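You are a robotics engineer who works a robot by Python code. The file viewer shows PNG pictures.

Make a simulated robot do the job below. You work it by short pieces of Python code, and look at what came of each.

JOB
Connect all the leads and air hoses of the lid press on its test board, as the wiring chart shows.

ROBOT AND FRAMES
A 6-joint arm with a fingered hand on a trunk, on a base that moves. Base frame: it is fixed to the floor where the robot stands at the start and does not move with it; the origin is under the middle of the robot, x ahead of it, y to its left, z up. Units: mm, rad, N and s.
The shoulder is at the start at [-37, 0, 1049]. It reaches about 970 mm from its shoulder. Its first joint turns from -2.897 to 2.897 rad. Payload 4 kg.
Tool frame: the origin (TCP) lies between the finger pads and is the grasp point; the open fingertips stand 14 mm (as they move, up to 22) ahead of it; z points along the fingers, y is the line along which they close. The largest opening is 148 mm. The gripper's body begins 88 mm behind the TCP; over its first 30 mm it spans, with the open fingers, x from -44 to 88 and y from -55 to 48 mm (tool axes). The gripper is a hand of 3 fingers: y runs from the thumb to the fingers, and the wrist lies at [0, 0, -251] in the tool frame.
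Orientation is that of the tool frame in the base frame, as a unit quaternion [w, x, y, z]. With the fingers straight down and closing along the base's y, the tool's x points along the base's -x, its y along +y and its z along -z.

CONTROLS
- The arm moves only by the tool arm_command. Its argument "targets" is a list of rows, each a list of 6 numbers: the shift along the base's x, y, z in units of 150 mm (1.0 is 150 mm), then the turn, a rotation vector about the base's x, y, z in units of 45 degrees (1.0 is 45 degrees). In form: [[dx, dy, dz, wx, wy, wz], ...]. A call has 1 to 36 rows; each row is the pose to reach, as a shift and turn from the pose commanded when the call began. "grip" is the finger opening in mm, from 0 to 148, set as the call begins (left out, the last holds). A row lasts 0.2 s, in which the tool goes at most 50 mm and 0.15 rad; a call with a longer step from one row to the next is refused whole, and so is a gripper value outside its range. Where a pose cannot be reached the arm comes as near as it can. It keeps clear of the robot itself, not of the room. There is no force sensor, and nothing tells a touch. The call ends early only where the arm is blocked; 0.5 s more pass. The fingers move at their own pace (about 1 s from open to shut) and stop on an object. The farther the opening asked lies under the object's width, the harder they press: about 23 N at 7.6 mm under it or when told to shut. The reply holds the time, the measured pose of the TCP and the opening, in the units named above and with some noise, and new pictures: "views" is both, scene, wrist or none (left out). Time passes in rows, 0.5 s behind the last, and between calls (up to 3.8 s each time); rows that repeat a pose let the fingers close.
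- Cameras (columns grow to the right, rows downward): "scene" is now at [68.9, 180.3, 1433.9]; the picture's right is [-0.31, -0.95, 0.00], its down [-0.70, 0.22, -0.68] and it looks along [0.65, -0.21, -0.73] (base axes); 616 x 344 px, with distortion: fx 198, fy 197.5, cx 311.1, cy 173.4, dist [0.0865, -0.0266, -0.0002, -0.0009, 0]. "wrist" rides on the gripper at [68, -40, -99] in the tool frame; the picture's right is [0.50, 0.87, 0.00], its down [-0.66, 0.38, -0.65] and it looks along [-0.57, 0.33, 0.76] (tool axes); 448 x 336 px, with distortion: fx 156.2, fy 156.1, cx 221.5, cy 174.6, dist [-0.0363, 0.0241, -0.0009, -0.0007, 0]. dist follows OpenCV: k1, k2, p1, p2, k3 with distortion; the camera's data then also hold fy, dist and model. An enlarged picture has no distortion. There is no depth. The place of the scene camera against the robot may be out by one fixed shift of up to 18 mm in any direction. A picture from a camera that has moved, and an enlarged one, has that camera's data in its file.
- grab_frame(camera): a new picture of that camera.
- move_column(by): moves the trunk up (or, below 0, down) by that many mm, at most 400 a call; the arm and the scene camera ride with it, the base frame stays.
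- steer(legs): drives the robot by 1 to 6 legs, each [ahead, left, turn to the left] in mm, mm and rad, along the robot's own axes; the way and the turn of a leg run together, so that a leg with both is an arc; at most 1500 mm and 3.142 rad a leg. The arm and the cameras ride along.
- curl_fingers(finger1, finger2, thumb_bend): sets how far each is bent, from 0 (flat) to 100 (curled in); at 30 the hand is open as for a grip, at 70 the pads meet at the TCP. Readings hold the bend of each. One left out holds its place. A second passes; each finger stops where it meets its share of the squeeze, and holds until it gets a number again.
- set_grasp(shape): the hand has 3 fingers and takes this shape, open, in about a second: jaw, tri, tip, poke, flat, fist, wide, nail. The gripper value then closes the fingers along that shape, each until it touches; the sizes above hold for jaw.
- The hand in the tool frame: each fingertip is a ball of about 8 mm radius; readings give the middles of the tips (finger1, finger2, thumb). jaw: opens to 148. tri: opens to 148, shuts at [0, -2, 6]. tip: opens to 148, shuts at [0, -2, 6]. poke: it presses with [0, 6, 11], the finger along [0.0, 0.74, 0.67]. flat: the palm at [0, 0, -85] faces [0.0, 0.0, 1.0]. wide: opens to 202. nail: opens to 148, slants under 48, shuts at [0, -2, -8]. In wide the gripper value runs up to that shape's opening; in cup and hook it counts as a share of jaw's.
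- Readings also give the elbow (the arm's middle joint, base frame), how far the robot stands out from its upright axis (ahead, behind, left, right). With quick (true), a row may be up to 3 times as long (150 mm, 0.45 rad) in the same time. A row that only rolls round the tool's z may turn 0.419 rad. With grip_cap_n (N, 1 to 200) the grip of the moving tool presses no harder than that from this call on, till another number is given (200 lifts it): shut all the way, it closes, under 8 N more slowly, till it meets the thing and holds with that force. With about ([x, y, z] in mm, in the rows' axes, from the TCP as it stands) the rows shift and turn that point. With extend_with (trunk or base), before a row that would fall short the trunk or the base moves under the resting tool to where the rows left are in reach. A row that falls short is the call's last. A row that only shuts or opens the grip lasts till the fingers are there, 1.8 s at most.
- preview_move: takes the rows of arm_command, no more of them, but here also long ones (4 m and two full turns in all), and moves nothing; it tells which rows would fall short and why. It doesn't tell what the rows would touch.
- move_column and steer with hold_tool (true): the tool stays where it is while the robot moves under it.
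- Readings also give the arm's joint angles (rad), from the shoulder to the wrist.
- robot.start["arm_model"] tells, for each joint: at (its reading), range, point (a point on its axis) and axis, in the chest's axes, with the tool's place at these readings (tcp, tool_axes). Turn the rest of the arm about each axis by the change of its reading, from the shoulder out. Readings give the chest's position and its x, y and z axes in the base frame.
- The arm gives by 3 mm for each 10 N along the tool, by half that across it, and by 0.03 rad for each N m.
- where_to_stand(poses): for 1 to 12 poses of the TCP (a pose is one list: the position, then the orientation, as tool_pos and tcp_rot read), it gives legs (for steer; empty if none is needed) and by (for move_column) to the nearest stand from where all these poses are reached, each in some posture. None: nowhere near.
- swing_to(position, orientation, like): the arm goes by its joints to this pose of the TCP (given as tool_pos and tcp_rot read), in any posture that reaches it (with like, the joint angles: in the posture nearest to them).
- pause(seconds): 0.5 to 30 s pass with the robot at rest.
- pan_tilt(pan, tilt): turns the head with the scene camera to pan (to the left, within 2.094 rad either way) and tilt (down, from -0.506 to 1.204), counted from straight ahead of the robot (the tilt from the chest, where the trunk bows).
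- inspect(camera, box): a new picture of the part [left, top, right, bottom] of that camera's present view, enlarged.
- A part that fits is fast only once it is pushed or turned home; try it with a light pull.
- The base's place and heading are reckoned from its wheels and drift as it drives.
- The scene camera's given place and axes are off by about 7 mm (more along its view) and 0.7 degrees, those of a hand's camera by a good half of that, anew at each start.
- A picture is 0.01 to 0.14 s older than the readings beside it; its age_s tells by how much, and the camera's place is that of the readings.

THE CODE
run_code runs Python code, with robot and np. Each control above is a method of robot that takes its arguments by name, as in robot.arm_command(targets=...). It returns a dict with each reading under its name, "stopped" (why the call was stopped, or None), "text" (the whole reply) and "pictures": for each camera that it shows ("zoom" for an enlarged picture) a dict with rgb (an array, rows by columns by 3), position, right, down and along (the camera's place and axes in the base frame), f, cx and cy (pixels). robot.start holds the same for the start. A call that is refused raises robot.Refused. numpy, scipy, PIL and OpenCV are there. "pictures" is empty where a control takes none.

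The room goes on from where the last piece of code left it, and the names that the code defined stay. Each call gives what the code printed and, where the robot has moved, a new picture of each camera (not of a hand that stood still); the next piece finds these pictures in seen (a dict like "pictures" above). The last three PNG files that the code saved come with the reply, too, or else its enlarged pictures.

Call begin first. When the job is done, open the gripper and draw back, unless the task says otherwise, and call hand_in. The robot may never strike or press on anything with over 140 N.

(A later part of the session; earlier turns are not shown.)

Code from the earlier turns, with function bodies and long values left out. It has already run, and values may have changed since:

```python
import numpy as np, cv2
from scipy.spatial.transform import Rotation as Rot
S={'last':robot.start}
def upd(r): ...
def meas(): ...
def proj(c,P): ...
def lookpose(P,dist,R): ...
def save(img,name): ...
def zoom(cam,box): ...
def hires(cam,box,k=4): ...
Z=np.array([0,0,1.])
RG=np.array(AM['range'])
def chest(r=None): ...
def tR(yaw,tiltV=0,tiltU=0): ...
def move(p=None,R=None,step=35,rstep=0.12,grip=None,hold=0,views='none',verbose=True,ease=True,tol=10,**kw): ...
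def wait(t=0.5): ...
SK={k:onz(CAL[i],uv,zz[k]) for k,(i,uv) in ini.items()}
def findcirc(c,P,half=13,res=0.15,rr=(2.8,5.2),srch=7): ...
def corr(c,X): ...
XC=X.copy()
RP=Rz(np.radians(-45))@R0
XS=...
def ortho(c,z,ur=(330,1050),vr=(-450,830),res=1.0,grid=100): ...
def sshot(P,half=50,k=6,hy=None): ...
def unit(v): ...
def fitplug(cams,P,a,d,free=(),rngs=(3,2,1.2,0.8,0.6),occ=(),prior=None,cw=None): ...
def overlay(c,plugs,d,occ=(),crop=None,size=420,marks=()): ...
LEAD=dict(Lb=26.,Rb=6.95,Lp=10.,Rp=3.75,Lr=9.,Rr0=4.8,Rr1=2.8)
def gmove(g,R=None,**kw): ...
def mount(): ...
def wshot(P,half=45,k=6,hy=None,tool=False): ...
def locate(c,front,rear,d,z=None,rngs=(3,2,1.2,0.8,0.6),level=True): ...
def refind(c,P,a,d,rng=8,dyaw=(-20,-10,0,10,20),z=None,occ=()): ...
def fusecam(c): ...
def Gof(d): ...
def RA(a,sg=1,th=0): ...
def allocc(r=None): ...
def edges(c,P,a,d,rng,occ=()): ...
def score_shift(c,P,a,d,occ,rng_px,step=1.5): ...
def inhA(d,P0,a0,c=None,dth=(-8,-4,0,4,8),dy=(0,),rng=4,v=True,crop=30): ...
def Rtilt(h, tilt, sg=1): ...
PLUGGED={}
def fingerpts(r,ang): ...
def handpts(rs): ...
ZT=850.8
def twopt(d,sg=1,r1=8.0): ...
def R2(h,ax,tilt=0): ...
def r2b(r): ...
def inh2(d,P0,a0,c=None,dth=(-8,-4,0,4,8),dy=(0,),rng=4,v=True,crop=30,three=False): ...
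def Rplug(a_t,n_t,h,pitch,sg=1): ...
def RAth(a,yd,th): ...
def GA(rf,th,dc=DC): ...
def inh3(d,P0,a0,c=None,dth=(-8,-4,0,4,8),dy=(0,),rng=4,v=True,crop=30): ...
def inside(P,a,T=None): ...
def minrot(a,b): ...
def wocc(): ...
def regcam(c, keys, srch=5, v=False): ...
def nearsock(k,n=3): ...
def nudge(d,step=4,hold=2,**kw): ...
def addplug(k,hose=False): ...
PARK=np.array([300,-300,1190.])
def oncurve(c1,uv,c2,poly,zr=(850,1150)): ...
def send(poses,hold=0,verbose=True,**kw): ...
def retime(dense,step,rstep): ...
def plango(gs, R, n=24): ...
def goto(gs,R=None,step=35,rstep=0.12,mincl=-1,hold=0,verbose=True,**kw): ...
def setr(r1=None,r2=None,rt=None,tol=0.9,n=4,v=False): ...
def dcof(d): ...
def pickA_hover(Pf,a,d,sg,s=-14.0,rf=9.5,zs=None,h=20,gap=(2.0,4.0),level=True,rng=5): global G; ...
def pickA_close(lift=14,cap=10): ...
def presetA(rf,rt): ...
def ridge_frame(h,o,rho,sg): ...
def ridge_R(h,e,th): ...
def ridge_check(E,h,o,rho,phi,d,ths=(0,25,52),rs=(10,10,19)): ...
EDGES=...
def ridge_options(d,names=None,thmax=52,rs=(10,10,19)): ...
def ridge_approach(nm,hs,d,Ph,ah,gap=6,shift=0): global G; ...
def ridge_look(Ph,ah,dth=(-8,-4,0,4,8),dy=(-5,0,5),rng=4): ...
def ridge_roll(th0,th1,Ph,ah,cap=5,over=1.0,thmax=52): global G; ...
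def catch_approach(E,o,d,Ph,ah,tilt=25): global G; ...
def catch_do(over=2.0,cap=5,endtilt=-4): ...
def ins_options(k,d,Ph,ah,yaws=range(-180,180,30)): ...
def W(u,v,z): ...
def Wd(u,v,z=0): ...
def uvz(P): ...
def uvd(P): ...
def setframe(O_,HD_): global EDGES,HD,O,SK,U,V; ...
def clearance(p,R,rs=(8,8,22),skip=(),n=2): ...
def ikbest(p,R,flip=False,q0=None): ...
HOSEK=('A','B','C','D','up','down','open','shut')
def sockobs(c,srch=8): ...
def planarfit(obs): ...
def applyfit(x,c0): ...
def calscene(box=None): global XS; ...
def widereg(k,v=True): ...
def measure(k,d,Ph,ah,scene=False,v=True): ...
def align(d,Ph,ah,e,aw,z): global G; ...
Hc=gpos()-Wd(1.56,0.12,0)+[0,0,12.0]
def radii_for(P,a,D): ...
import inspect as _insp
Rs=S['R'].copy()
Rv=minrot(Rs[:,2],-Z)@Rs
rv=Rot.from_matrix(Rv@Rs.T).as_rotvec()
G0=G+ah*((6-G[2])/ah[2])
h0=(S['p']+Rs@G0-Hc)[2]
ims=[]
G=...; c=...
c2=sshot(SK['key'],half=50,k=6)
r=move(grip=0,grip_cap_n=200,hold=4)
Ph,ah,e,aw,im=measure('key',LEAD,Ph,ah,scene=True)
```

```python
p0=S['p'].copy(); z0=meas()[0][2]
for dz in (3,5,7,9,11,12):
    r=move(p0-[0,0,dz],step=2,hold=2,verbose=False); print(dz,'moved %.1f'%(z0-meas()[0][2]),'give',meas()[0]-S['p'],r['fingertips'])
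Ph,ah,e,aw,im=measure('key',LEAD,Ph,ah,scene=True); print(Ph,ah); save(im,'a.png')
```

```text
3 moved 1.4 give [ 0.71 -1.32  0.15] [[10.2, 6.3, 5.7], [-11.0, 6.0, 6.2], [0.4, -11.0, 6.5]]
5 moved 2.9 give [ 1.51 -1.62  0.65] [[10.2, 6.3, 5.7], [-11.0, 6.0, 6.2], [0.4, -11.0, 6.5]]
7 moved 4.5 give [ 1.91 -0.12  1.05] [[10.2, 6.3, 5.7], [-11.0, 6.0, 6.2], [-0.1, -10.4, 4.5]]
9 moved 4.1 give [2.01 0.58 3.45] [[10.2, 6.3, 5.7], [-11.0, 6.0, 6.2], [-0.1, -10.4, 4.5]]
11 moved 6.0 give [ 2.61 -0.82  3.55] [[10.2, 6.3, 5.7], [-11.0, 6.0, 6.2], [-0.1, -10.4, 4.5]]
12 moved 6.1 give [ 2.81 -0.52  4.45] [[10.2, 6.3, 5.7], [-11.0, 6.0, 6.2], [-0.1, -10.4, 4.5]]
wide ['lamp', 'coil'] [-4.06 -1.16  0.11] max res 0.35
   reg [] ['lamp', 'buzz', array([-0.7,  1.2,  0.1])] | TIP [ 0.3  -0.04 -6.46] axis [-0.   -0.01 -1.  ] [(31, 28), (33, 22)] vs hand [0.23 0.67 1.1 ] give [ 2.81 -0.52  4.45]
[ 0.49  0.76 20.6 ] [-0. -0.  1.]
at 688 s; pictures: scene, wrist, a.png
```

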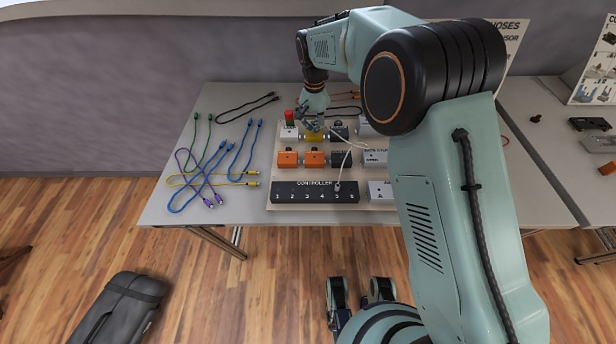

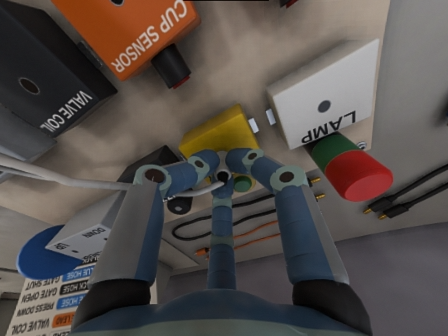

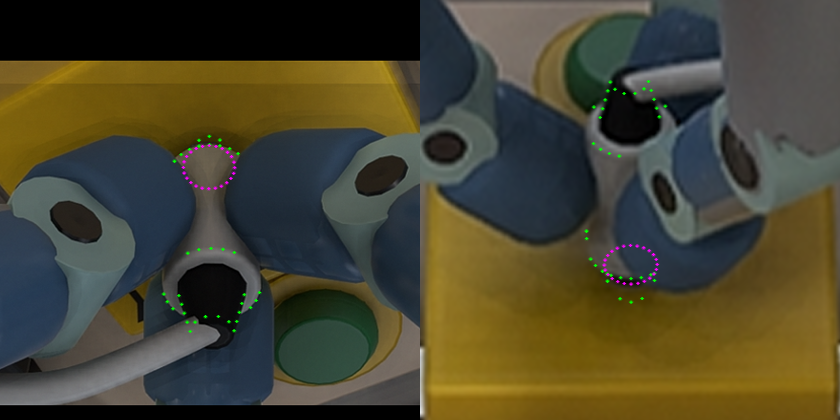

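```python
for dz in (14,16,17.5):
    r=move(p0-[0,0,dz],step=2,hold=2,verbose=False); print(dz,'moved %.1f'%(z0-meas()[0][2]),'give',meas()[0]-S['p'],r['fingertips'])
Ph,ah,e,aw,im=measure('key',LEAD,Ph,ah,scene=True); print(Ph,ah); save(im,'a.png')
```

```text
14 moved 9.6 give [1.71 0.18 2.95] [[10.2, 6.3, 5.7], [-11.0, 6.0, 6.2], [-0.1, -10.4, 4.5]]
16 moved 9.9 give [1.61 0.28 4.65] [[10.2, 6.3, 5.7], [-11.0, 6.0, 6.2], [0.0, -10.5, 6.0]]
17.5 moved 10.3 give [ 1.51 -1.12  5.75] [[10.2, 6.3, 5.7], [-11.0, 6.0, 6.2], [0.0, -10.5, 6.0]]
wide ['lamp', 'coil'] [-3.99 -0.64  0.09] max res 0.30
   reg [] ['lamp', 'buzz', array([-0.7,  1.2,  0.1])] | TIP [  0.56  -0.16 -10.79] axis [ 0.01 -0.01 -1.  ] [(31, 29), (31, 23)] vs hand [ 0.12 -0.39  0.13] give [ 1.51 -1.12  5.75]
[ 0.09  0.66 20.47] [-0.01 -0.    1.  ]
at 692 s; pictures: scene, wrist, a.png
```

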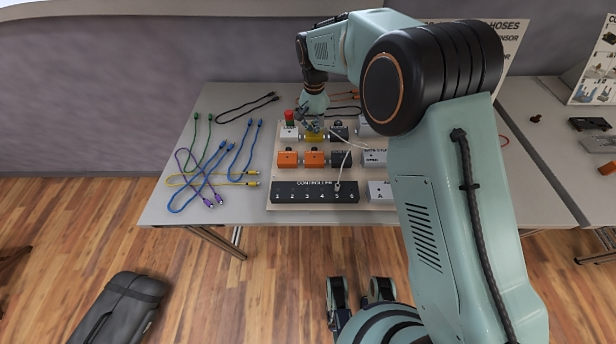

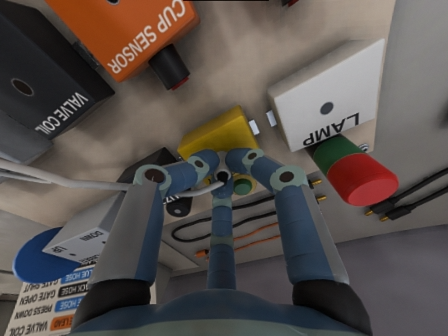

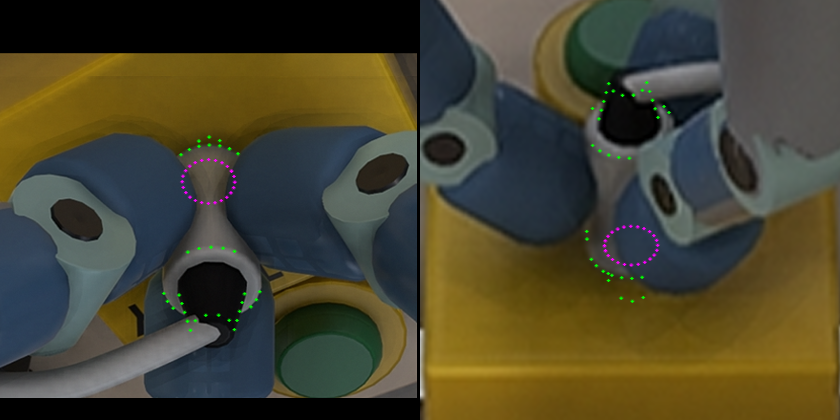

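```python
for dz in (12,10,8.5,11.5):
    r=move(p0-[0,0,dz],step=2,hold=3,verbose=False); print(dz,'moved %.1f'%(z0-meas()[0][2]),'give',meas()[0]-S['p'])
r=move(grip=30,hold=3,verbose=False); print(r['fingertips'])
nudge([0,0,18],step=6)
c=wshot(SK['key']+[0,0,10],half=45,k=5,hy=45); save(c['rgb'],'a.png')
addplug('key')
```

```text
12 moved 9.9 give [ 1.41 -1.02  0.65]
10 moved 9.4 give [ 0.11  0.48 -0.85]
8.5 moved 8.9 give [ 0.51  0.78 -1.85]
11.5 moved 9.2 give [0.51 0.68 0.85]
[[19.8, 12.5, 6.5], [-20.4, 11.9, 5.9], [-0.1, -23.5, 6.2]]
at 703 s; pictures: scene, wrist, a.png
```

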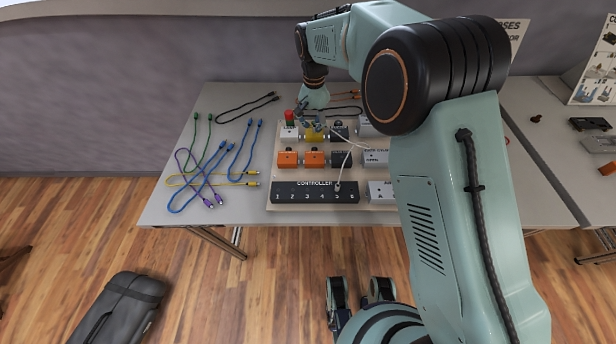

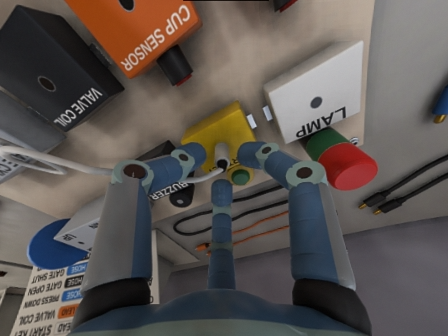

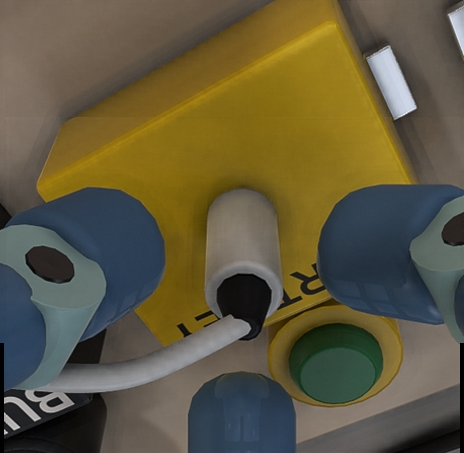

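```python
nudge([0,0,70],step=20)
print(uvz(S['p']),np.round(S['last']['joint angles'],2))
print(PARK,uvz(PARK),RP)
c2=sshot(W(560,250,880),half=100,k=5,hy=60); save(c2['rgb'],'b.png')
```

```text
[ 680.14  294.82 1001.95] [-0.34  0.58  0.    1.06 -0.06  1.34 -0.18]
[ 300. -300. 1190.] [ 368.37 -212.05 1190.  ] [[-0.71  0.71  0.  ]
 [ 0.71  0.71  0.  ]
 [ 0.    0.   -1.  ]]
at 704 s; pictures: scene, wrist, b.png
```

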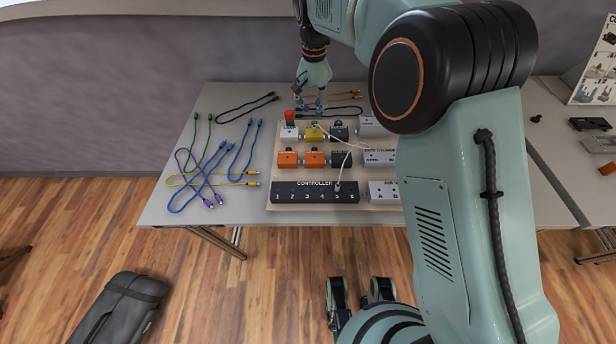

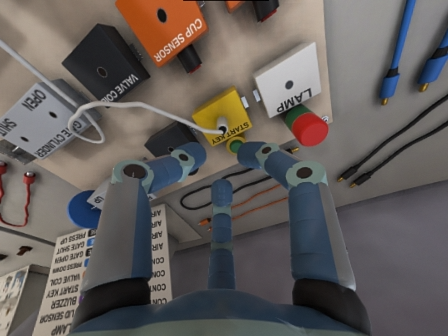

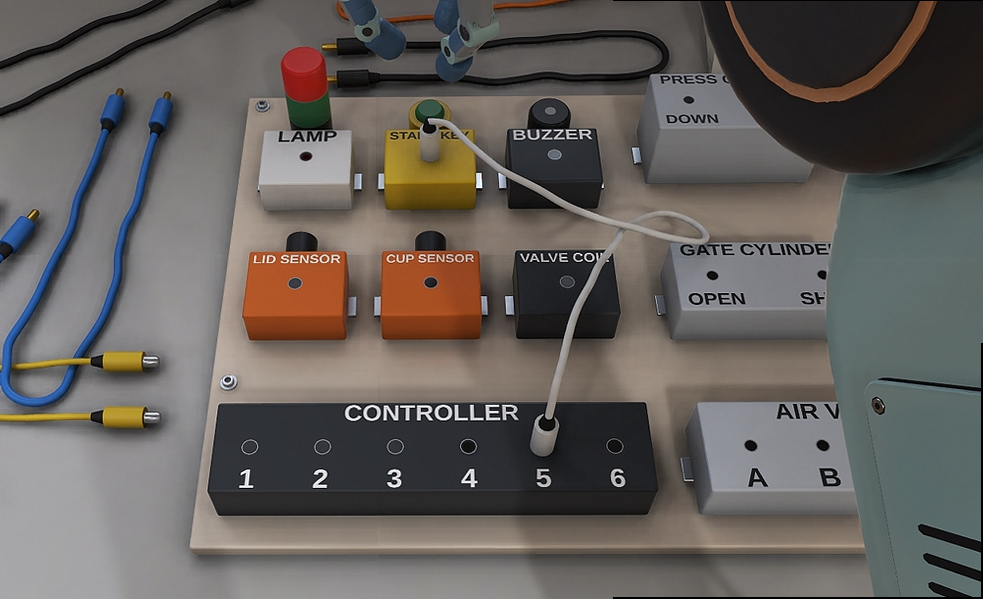

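```python
import linecache
sc=corr(robot.grab_frame(camera='scene')['pictures']['scene'],XS)
c=corr(hires('scene',[135,75,300,232],6),XS)
save(ortho(c,ZT+5,ur=(340,1030),vr=(300,820),res=0.7),'a.png')
upd(robot.set_grasp(shape='nail')); ims=[];im2=[]
for g in (48,30,20,10):
    r=move(grip=g,hold=4,verbose=False); print(g,r['fingertips'],r['bend'],r['grip_width'])
    if g in (30,10):
        ims.append(wshot(np.array([0,0,-5.]),55,4,45,tool=True)['rgb']); im2.append(sshot(S['p']+[0,0,15],22,6,22)['rgb'])
save(np.hstack([cv2.resize(i,(550,450)) for i in ims]),'b.png'); save(np.hstack([cv2.resize(i,(500,500)) for i in im2]),'c.png')
```

```text
48 [[27.1, 15.8, -7.4], [-27.2, 14.5, -7.9], [0.3, -32.2, -7.6]] [61.0, 61.0, 49.0] 47.9
30 [[20.7, 10.7, -8.1], [-19.3, 12.1, -7.5], [-0.6, -23.2, -7.7]] [67.0, 67.0, 55.0] 30.1
20 [[14.8, 8.7, -8.3], [-15.7, 8.8, -7.6], [-0.2, -18.5, -7.5]] [70.0, 70.0, 58.0] 19.1
10 [[11.0, 6.4, -8.4], [-10.5, 5.4, -6.9], [0.0, -12.8, -7.8]] [72.0, 72.0, 61.0] 10.0
at 714 s; pictures: scene, wrist, a.png, b.png, c.png
```

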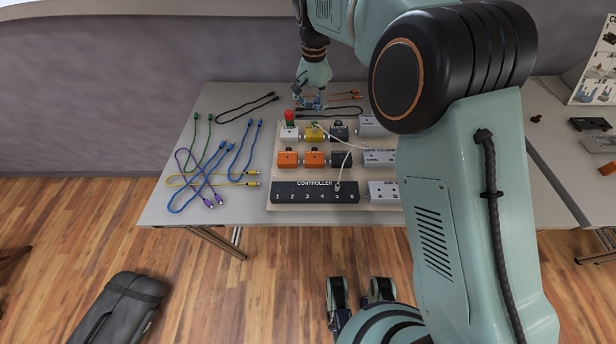

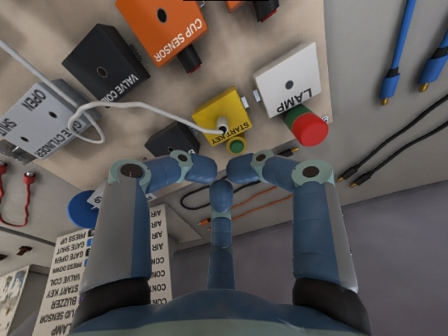

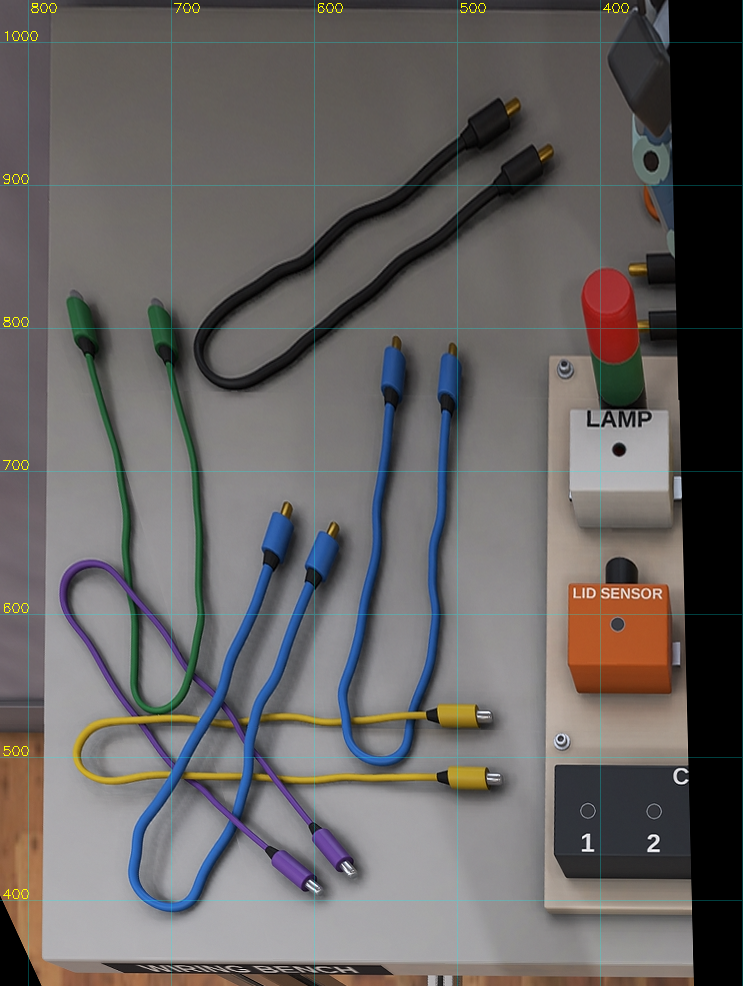

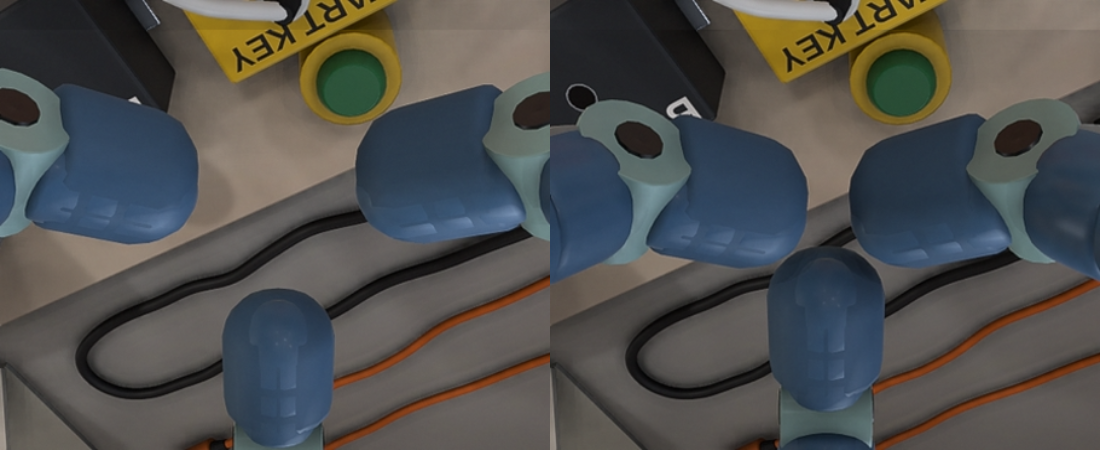

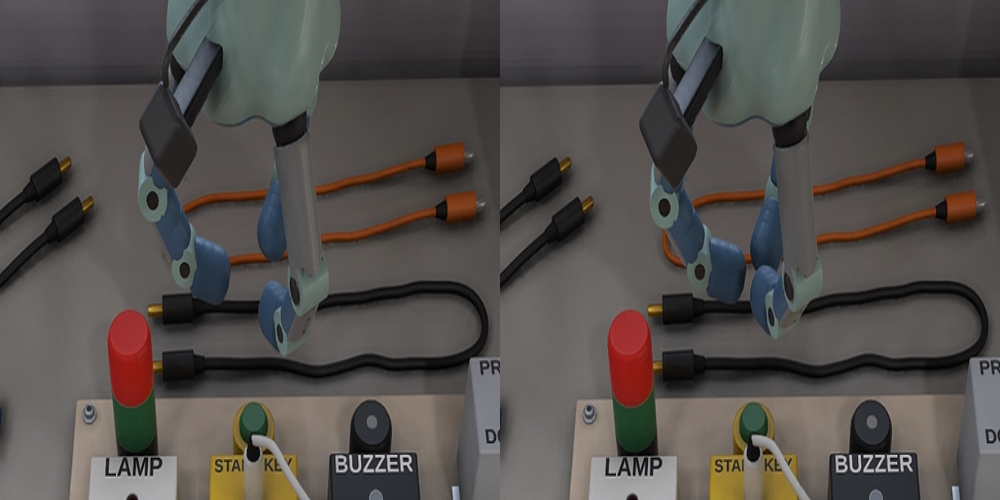

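```python
upd(robot.set_grasp(shape='jaw')); move(grip=15,hold=4,verbose=False)
import re
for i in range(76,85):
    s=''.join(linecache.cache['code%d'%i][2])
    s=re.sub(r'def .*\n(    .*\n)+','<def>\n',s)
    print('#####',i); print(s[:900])
```

```text
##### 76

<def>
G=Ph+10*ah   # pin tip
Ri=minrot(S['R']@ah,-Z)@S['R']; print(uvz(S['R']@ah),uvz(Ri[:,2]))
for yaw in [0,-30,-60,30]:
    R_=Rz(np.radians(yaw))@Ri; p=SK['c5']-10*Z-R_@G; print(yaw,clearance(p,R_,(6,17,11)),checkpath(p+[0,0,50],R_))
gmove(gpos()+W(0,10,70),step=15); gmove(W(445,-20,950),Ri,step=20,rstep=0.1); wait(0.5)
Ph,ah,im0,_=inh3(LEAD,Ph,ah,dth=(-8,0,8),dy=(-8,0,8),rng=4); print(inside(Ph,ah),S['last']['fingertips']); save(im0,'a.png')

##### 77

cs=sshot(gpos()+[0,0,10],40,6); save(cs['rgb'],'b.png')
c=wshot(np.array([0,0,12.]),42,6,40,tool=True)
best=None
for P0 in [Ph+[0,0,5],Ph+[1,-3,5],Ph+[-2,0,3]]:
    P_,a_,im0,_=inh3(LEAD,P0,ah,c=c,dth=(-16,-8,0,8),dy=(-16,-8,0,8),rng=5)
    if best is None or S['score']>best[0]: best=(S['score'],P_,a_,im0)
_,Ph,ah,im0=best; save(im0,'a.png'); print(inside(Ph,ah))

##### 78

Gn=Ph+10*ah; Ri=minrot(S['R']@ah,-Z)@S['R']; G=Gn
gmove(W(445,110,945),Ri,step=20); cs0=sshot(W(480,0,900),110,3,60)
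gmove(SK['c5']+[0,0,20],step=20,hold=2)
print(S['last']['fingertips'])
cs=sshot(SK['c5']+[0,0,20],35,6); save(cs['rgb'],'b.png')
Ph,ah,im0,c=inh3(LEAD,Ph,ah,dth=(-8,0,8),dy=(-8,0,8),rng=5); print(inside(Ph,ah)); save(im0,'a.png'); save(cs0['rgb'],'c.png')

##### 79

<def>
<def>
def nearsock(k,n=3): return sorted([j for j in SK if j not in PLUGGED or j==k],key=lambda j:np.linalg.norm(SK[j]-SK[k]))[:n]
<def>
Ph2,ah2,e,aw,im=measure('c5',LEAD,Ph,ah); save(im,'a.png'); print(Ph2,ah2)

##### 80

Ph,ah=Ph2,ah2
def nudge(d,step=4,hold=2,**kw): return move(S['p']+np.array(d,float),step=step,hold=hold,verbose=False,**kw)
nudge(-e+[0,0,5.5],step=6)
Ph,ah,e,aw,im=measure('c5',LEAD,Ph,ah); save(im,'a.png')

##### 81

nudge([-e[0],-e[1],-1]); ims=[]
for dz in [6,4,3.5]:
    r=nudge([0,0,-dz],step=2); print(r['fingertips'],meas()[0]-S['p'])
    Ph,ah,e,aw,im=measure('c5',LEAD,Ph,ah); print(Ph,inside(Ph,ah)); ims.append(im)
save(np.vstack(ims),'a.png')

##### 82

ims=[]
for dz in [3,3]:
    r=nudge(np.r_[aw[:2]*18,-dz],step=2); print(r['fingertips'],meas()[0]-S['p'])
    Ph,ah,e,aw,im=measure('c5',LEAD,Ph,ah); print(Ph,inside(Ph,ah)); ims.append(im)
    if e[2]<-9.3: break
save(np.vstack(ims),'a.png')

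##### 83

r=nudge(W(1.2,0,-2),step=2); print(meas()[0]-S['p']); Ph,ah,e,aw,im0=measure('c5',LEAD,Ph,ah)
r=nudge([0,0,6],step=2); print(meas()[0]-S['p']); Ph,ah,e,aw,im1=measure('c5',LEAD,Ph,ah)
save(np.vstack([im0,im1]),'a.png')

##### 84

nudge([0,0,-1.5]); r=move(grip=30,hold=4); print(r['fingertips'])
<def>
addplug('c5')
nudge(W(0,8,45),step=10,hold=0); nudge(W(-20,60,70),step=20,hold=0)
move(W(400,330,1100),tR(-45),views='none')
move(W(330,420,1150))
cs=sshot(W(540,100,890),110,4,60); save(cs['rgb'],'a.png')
at 719 s; pictures: scene, wrist
```

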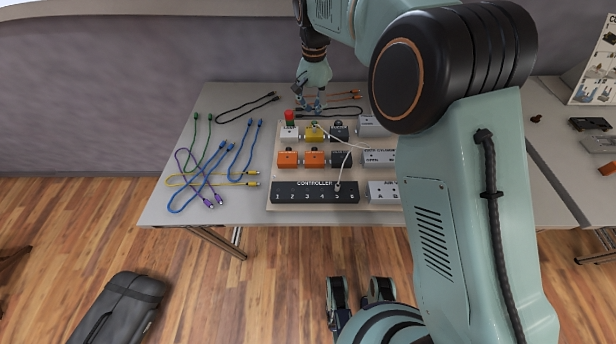

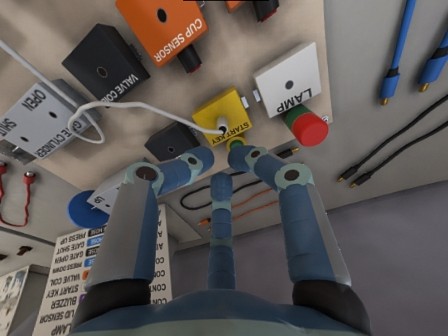

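```python
print({k:(uvz(v[0]).round(1),uvz(v[1]).round(0)) for k,v in EDGES.items()})
```

```text
{'valvesR': (array([441. , -42.4, 899.6]), array([2., 0., 0.])), 'valvesF': (array([410.5,  -5. , 899.6]), array([1., 1., 0.])), 'valvesB': (array([468. ,  -8. , 899.6]), array([3., 1., 0.])), 'ctrlL': (array([441. , 423. , 899.6]), array([2., 2., 0.])), 'ctrlF': (array([411.5, 380. , 899.6]), array([1., 1., 0.])), 'lidL': (array([564. , 415.7, 894.5]), array([2., 2., 0.])), 'lampL': (array([676. , 415.3, 894.5]), array([2., 2., 0.])), 'pressB': (array([730.,  75., 922.]), array([3., 1., 0.])), 'pressL': (array([703., 134., 922.]), array([2., 2., 0.])), 'pressF': (array([676.,  75., 922.]), array([1., 1., 0.])), 'gateF': (array([537. ,  75. , 900.3]), array([1., 1., 0.]))}
at 719 s; pictures: none, as the robot has not moved
```

```python
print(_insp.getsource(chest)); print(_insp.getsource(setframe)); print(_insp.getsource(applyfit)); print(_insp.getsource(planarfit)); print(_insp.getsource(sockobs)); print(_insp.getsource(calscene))
cp,cR=chest(); print('chest',uvz(cp),RG)
for rad in (150,200,250,300,400,500,600,650,700,750,780,800):
    out=[]
    for z in (857,920,1000,1200,1400):
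        p=W(84+rad,100,z); q,e,m=ikbest(p,tR(0)); out.append('%.2f/%.2f'%(m if e<2e-3 else -9,q[5]))
    print(rad,out)
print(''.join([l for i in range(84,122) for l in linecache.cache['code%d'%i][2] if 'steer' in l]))
```

```text
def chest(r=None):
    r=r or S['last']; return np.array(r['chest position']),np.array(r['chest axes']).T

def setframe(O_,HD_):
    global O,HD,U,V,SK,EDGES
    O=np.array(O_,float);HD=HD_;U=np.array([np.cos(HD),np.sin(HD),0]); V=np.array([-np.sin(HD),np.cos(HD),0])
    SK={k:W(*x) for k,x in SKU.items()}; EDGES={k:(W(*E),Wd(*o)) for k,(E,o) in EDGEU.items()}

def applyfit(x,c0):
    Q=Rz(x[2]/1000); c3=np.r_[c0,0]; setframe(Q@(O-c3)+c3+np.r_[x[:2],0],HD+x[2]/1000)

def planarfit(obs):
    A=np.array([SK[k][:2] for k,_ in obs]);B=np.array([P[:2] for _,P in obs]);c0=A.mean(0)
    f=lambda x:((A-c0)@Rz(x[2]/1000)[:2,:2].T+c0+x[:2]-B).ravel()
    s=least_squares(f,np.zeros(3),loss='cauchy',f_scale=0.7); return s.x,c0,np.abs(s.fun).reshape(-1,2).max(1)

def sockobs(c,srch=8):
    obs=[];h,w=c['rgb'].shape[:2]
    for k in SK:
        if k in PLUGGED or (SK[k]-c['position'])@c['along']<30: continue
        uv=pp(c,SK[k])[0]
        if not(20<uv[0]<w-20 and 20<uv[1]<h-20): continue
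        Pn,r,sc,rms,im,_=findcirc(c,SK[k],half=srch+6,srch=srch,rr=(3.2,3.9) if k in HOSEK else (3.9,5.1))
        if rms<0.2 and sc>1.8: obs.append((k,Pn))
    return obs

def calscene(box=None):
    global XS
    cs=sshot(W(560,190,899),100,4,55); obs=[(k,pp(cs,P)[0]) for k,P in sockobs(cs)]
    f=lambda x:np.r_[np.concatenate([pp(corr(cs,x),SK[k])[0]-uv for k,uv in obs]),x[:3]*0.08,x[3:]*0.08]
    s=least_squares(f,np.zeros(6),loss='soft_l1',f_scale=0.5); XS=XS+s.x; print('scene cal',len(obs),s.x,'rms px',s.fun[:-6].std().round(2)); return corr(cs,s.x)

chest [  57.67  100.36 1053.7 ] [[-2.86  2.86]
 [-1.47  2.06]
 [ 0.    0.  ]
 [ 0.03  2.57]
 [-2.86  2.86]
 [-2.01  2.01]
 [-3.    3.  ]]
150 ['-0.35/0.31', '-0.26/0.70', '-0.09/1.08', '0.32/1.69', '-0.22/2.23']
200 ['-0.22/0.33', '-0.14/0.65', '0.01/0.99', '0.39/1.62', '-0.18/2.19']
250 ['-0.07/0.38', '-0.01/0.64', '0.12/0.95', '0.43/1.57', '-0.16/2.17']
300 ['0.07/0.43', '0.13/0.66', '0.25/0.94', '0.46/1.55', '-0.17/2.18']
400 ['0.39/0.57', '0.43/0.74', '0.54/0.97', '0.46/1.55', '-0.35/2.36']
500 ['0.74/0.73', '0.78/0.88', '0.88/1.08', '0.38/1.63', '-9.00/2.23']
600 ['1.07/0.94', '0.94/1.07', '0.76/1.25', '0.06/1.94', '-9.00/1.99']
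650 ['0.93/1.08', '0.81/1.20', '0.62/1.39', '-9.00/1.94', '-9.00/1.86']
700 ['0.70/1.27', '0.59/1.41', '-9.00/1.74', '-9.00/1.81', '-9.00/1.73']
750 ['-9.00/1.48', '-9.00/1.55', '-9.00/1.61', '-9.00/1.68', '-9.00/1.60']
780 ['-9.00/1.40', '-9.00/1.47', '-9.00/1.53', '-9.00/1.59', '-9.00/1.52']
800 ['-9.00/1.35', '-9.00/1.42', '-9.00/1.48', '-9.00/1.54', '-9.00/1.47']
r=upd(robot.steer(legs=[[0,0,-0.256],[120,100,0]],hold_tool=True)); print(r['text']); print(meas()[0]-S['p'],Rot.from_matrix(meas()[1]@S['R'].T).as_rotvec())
at 719 s; pictures: none, as the robot has not moved
```

```python
G=np.array([0,0,6.])
def wobs(srch=6,maxd=380,n=9,near=None):
    c0=fusecam(corr(robot.grab_frame(camera='wrist')['pictures']['wrist'],XC)); occ=wocc(); ks=[]; obs=[]
    near=c0['position'] if near is None else near
    for j in sorted(SK,key=lambda j:np.linalg.norm(SK[j]-near)):
        if j in PLUGGED: continue
        dv=SK[j]-c0['position']; D=np.linalg.norm(dv); dv=dv/D
        if dv@c0['along']<0.5 or -dv[2]<0.45 or D>maxd: continue
        uv=proj(c0,SK[j])
        if not(12<uv[0]<436 and 12<uv[1]<290): continue
        if any(np.linalg.norm(np.cross(o-c0['position'],dv))<r_+2 for o,r_ in occ): continue
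        ks.append((j,uv))
    for j,uv in ks[:n]:
        x0=np.clip(uv[0]-37,0,448-75);y0=np.clip(uv[1]-28,0,336-56)
        c=fusecam(corr(zoom('wrist',[x0,y0,x0+75,y0+56]),XC))
        Pn,r,sc,rms,im,_=findcirc(c,SK[j],half=srch+6,srch=srch,rr=(3.2,3.9) if j in HOSEK else (3.9,5.1))
        if rms<0.22 and sc>1.5: obs.append((j,Pn))
    return obs
def drive(du,dv,hold=False):
    r0=S['last']; p0,R0_=meas(); r=upd(robot.steer(legs=[[float(du),float(dv),0]],hold_tool=hold)); print(r['stopped'],[l for l in r['text'].split('\n') if 'robot' in l or 'base' in l][:2])
    wait(0.5); pm,Rm=meas(); S['p']=pm-np.array([0.7,-0.7,-0.8]); S['R']=Rm; print('chest',uvz(chest()[0]),'tool',uvz(pm))
gmove(W(560,200,1040),tR(-45),step=25)
drive(49,180)
gmove(W(560,330,1030),tR(-60),step=25,hold=3)
obs=wobs(srch=10)
for k,P in obs: print(k,uvd(P-SK[k]))
```

```text
at [ 590.8   49.  1043.3] err [ 0.28 -0.43 -2.7 ] rerr [-0.01  0.   -0.01] grip 15.3 t 721.2
None ['robot x, y, heading: [233.8, 224.7, -0.26]']
chest [ 105.33  279.37 1054.  ] tool [ 610.24  377.8  1044.7 ]
at [ 623.9  176.  1035.1] err [ 0.18  0.88 -0.9 ] rerr [ 0. -0. -0.] grip 15.3 t 726.1
c4 [2.41 3.95 0.  ]
lid [3.07 4.03 0.  ]
cup [2.86 3.98 0.  ]
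coil [2.48 4.04 0.  ]
A [2.21 4.24 0.  ]
open [2.24 4.18 0.  ]
at 726 s; pictures: scene, wrist, 1501_zoom.png, 1502_zoom.png, 1503_zoom.png
```

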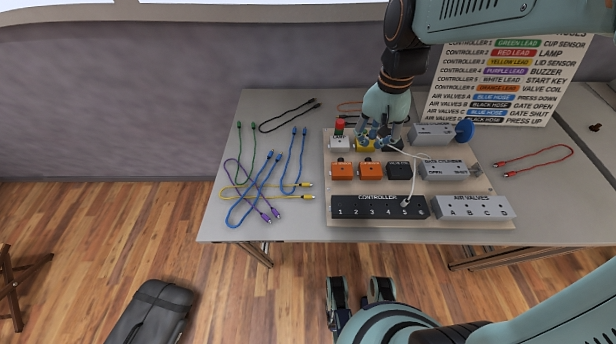

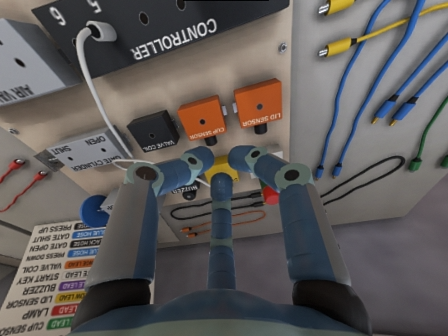

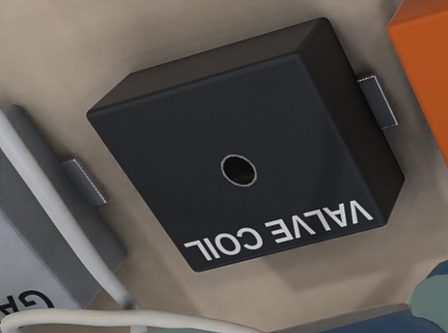

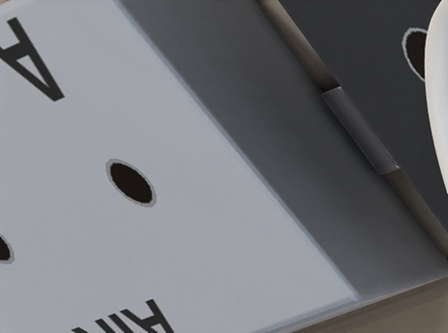

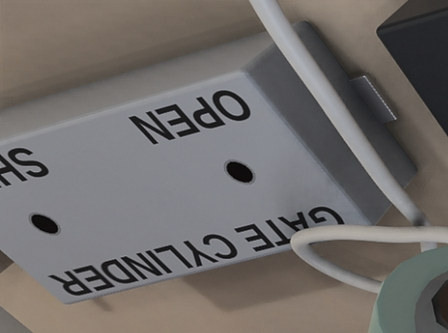

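```python
def rereg(srch=6,near=None,rot=False,maxd=380):
    obs=wobs(srch,near=near,maxd=maxd)
    if len(obs)<2: print('rereg: too few',[k for k,_ in obs]); return False
    if rot and len(obs)>=4: x,c0,res=planarfit(obs)
    else:
        D=np.array([(P-SK[k])[:2] for k,P in obs]); x=np.r_[np.median(D,0),0]; c0=np.zeros(2); res=np.abs(D-x[:2]).max(1)
    print('rereg',[k for k,_ in obs],uvd(np.r_[x[:2],0])[:2],'rot %.1f'%x[2],'res',res.round(1)); applyfit(x,c0); return True
rereg(10); calscene()
ch=hires('scene',[420,10,600,135],5); save(ch['rgb'],'c.png')
Pm=W(770,525,857)
R1=tR(-60); goto([W(600,450,1035),np.r_[(Pm-W(0,0,0)*0+Wd(-10,20,0))[:2],930]],R1,hold=2)
c1=fusecam(wshot(Pm,60,6,50)); save(c1['rgb'],'a.png')
```

```text
rereg ['c4', 'lid', 'cup', 'coil', 'A', 'open'] [2.45 3.99] rot 0.0 res [0.  0.6 0.4 0.  0.3 0.2]
scene cal 17 [-0.31  0.09  0.79  0.49 -1.6  -2.92] rms px 0.21
at [760. 545. 930.] err [ 0.31  0.96 -0.8 ] grip 15.3 q [-0.43  0.83  0.    0.78 -0.07  1.36 -0.34]
at 729 s; pictures: scene, wrist, c.png, a.png
```

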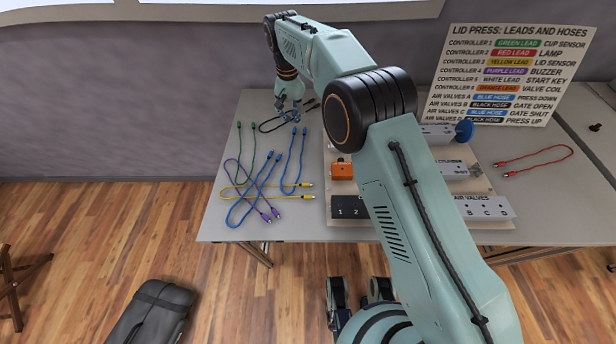

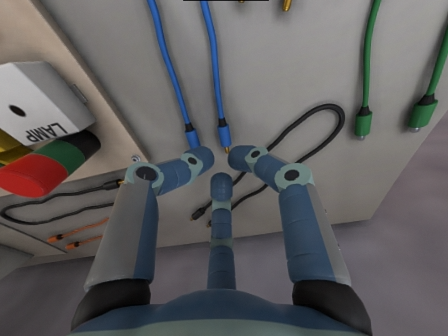

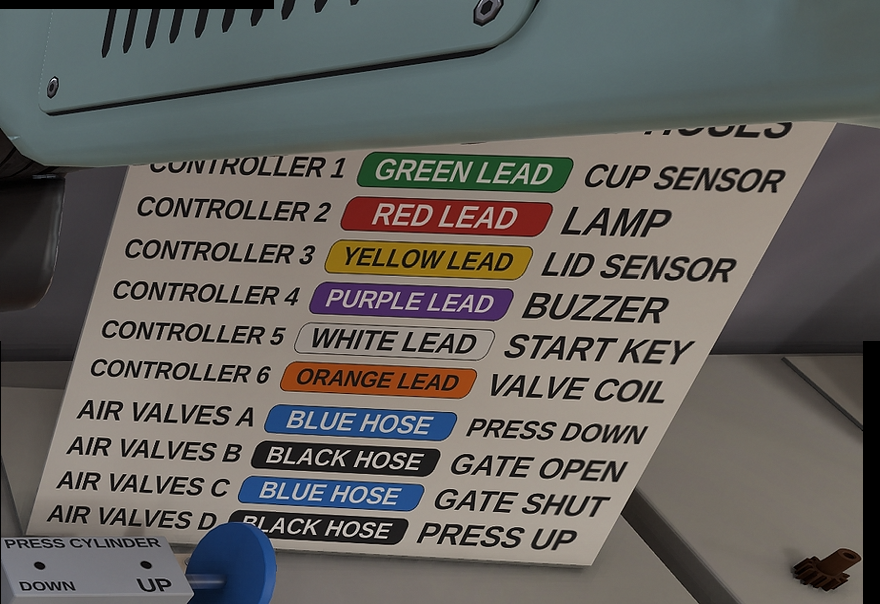

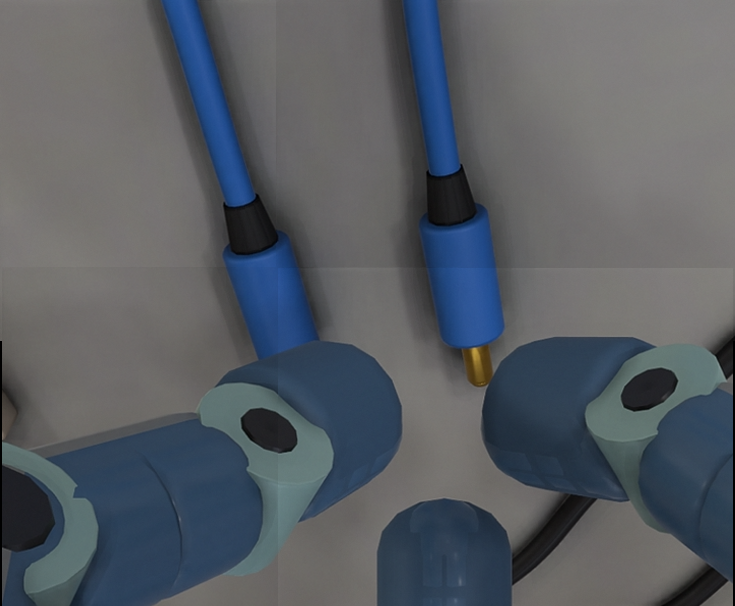

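```python
HOSE=dict(Lb=26,Rb=7.0,Lp=12,Rp=3.0,Lr=9,Rr0=5.2,Rr1=3.8)
P1,a1=locate(c1,(476,340),(452,215),HOSE)
cams=[c1]; occs=[wocc()]
for yw in (-150,20):
    R_=tR(yw); p=lookpose(P1-10*a1,150,R_)+Wd(0,0,0); p[2]=max(p[2],905)
    print(uvz(p),clearance(p,R_,(40,40,40)))
    goto([p+R_@G+[0,0,10]],R_,hold=3,grip=60); cams.append(fusecam(wshot(P1-10*a1,37,6,28)))
P2,a2,d2,info=fitplug(cams[1:],P1,a1,HOSE,rngs=(4,3,2,1.2))
P2,a2,d2,info=fitplug(cams[1:],P2,a2,HOSE,free=('Lb','Rb','Lp','Rp','Lr','Rr0','Rr1'),rngs=(2,1.5,1.0,0.7,0.5)); print(uvz(P2),uvd(a2),{k:round(float(v),2) for k,v in d2.items()},info)
save(np.hstack([overlay(c,[(P2,a2)],d2,crop=32) for c in cams]),'a.png')
```

```text
plug [781.34 545.64 857.4 ] [ 0.24 -2.71  0.  ] [(81, 66)]
[777.21 564.91 905.  ] [(40.0, 'table', 'f1'), (88.3, 'board', 'f2')]
at [777.21 564.91 909.  ] err [ 0.89 -0.8  -2.2 ] grip 60.1 q [-0.44  1.01  0.    0.48 -0.08  1.49  1.23]
[762.46 529.54 905.  ] [(40.0, 'table', 'f1'), (60.8, 'tower', 'cam')]
at [762.46 529.54 909.  ] err [ 0.98  0.23 -0.5 ] grip 60.1 q [-0.4   0.83  0.    0.84 -0.07  1.31 -1.76]
[780.57 545.37 858.97] [ 1.  -0.1  0. ] {'Lb': 25.53, 'Rb': 6.88, 'Lp': 13.08, 'Rp': 2.87, 'Lr': 9.36, 'Rr0': 4.89, 'Rr1': 3.41} [(83, 79), (80, 74)]
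at 740 s; pictures: scene, wrist, a.png
```

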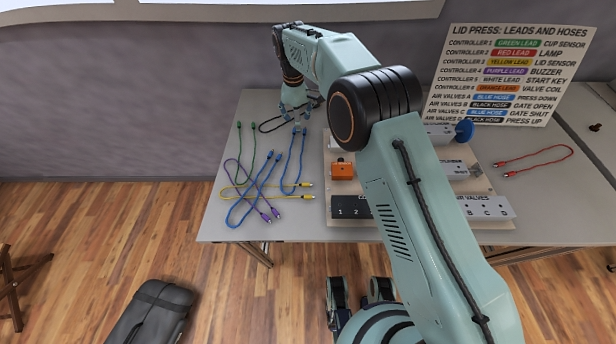

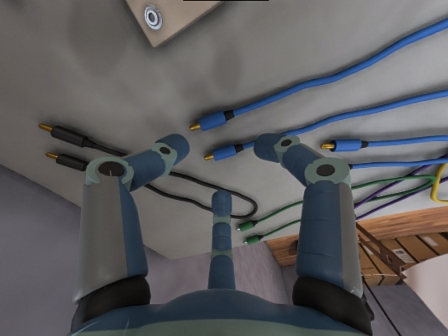

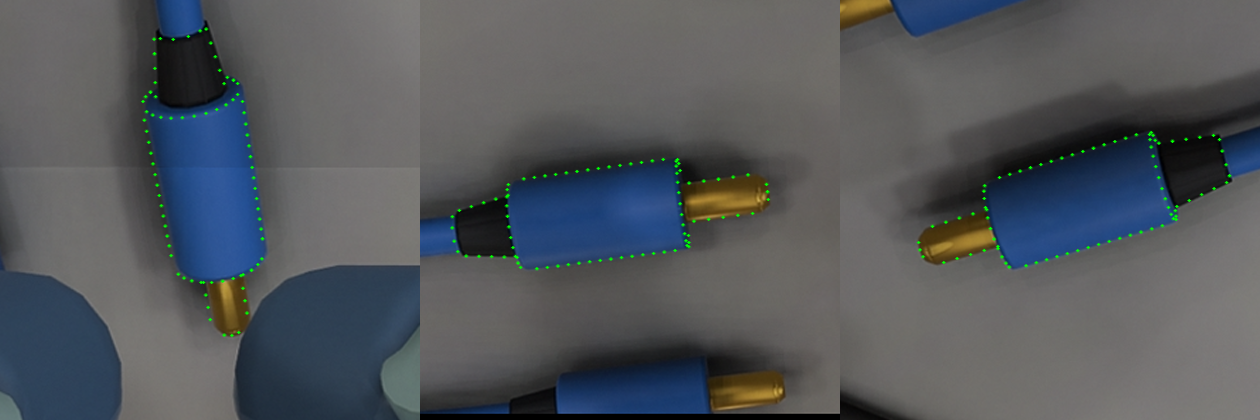

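```python
HOSE=dict(Lb=26,Rb=6.95,Lp=13.5,Rp=2.9,Lr=9.3,Rr0=4.9,Rr1=3.4)
Pf=P2.copy(); Pf[2]=ZT+6.6; af=unit(a2*[1,1,0])
for sg in (1,-1):
    S['sg']=sg; q,e,m=ikbest(Pf-14*af+[0,0,40],RA(af,sg)); print('sg',sg,q.round(2),round(m,2))
    ridge_options(HOSE,names=['lampL','lidL','ctrlL','valvesR'])
```

```text
sg 1 [-0.42  0.9   0.    0.76 -0.08  1.32  2.1 ] 0.69
('valvesR', 1, np.True_, 35, 45, np.float64(0.48), np.float64(1.09), np.float64(2.37), (17.2, 'board', 'f2'), array([ 0., -3.]))
('ctrlL', 1, np.True_, 35, 45, np.float64(0.24), np.float64(0.92), np.float64(0.78), (16.8, 'board', 'f2'), array([-2., -3.]))
sg -1 [-0.42  0.9   0.    0.76 -0.08  1.32 -1.04] 0.69
('ctrlL', 1, np.False_, 55, 40, np.float64(0.08), np.float64(1.01), np.float64(3.92), (6.2, 'board', 'cam'), array([-2., -3.]))
('lidL', -1, np.True_, 35, 45, np.float64(0.16), np.float64(0.99), np.float64(0.59), (9.6, 'board', 'f1'), array([ 0., -3.]))
('lampL', -1, np.True_, 35, 45, np.float64(0.44), np.float64(0.91), np.float64(0.49), (9.5, 'board', 'f1'), array([ 0., -3.]))
at 740 s; pictures: none, as the robot has not moved
```

```python
S['sg']=-1; nudge([0,0,15],step=15,hold=0)
presetA(9.5,27.0)
im=pickA_hover(Pf,af,HOSE,-1,s=-14.0); save(im,'a.png')
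```

```text
setr [None, None, 27.0] -> [10.79  8.96 27.2 ] calls 1
[[9.4, 5.3, 6.2], [-7.5, 4.9, 6.2], [-0.4, -27.2, 6.6]]
setr [9.5, 9.5, np.float64(27.05)] -> [ 8.03  8.96 27.2 ] calls 4
plug [780.84 545.63 857.45] [ 0.24 -2.72  0.  ] [(75, 63)] score 7.1
hover corr [-1.67 -2.49  0.  ] zerr -0.4 clear [(67.2, 'board', 'f3'), (91.9, 'lamp', 'f3')]
at 752 s; pictures: scene, wrist, a.png
```

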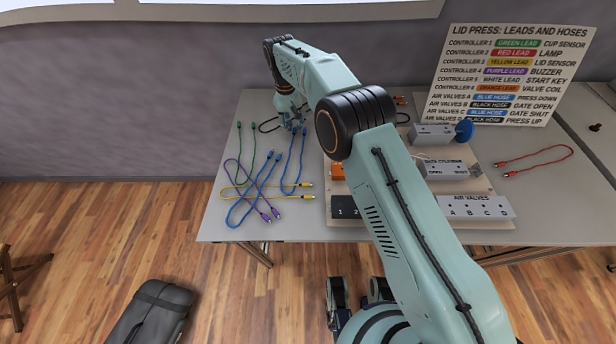

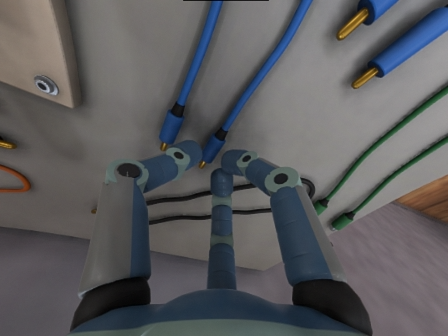

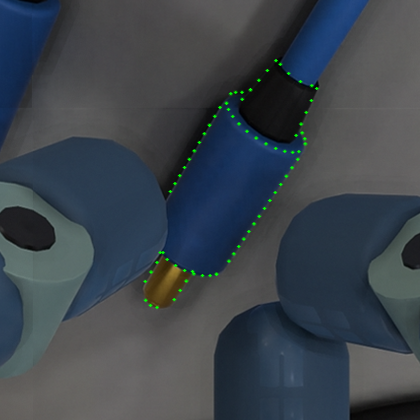

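```python
def patch(fn,*pairs):
    s=_insp.getsource(fn)
    for a_,b_ in pairs:
        assert a_ in s,a_; s=s.replace(a_,b_)
    nm='patched_%s_%d'%(fn.__name__,len(linecache.cache)); linecache.cache[nm]=(len(s),None,s.splitlines(True),nm); exec(compile(s,nm,'exec'),globals())
patch(pickA_hover,("uvz(e)","uvd(e)"),("if np.abs(got-[rf,rf,rt]).max()>1.2: setr(rf,rf,rt)","if np.abs(got-[rf,rf,rt]).max()>1.8: presetA(rf,rt)"))
patch(refind,("uvz(best[2])","uvd(best[2])")); patch(locate,("uvz(a)","uvd(a)")); patch(ridge_options,("uvz(h)","uvd(h)")); patch(ins_options,("uvz(-R_[:,1])","uvd(-R_[:,1])"))
Ph,ah,im,c=pickA_close(); save(im,'a.png')
```

```text
down [[5.4, 4.0, 6.4], [-8.9, 4.2, 6.6], [-0.3, -26.2, 6.0]] [ 1.52 -0.5   0.2 ]
shut [[6.4, 3.7, 5.8], [-10.7, 4.2, 6.6], [0.4, -22.4, 8.4]]
P [-12.46  -5.11  10.92] a [-0.99  0.13 -0.02] th -1.1 s [-19.76  -2.69 -14.58] perp [-4.33 -4.1  -3.07] D [12.25 13.89 13.96] [(45, 41)] sc 5.6
at 760 s; pictures: scene, wrist, a.png
```

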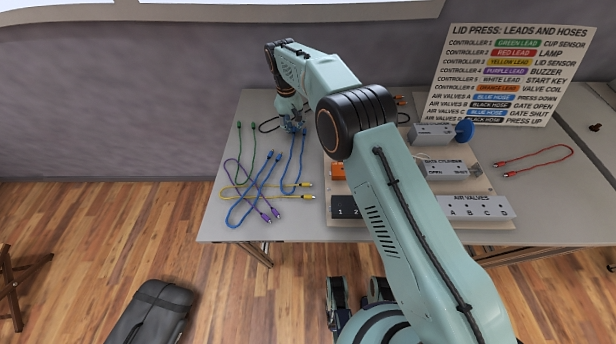

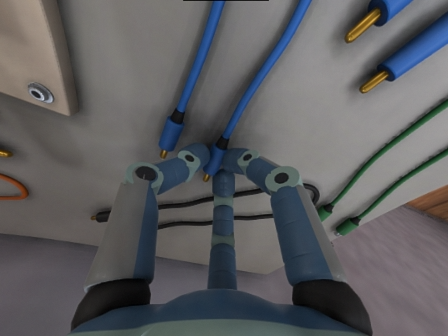

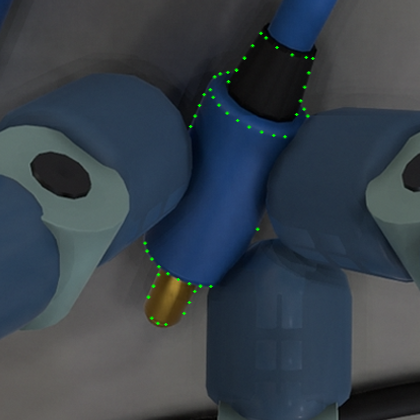

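```python
Ph,ah,im=ridge_approach('lampL',-1,HOSE,Ph,ah); save(im,'a.png'); print(S['last']['fingertips'])
```

```text
at [769.3 251.3 907.8] err [ 0.93  0.21 -0.81] rerr [ 0. -0. -0.] grip 7.7 t 766.1
P [-7.17 -0.64 14.11] a [-0.96  0.24  0.15] th 9.1 s [-13.74   1.61 -11.56] perp [-5.77 -7.96 -5.95] D [ 9.89  9.56 15.18] [(26, 22)] sc 2.0
   axis vs seat: along normal 4.8, across -5.0; axis err n -6.0 deg, across -15.3 deg inside [ 9.52 -5.84  7.37] [[7.0, 3.8, 6.0], [-8.7, 4.9, 6.3], [-0.4, -17.0, 7.0]]
[[7.0, 3.8, 6.0], [-8.7, 4.9, 6.3], [-0.4, -17.0, 7.0]]
at 766 s; pictures: scene, wrist, a.png
```

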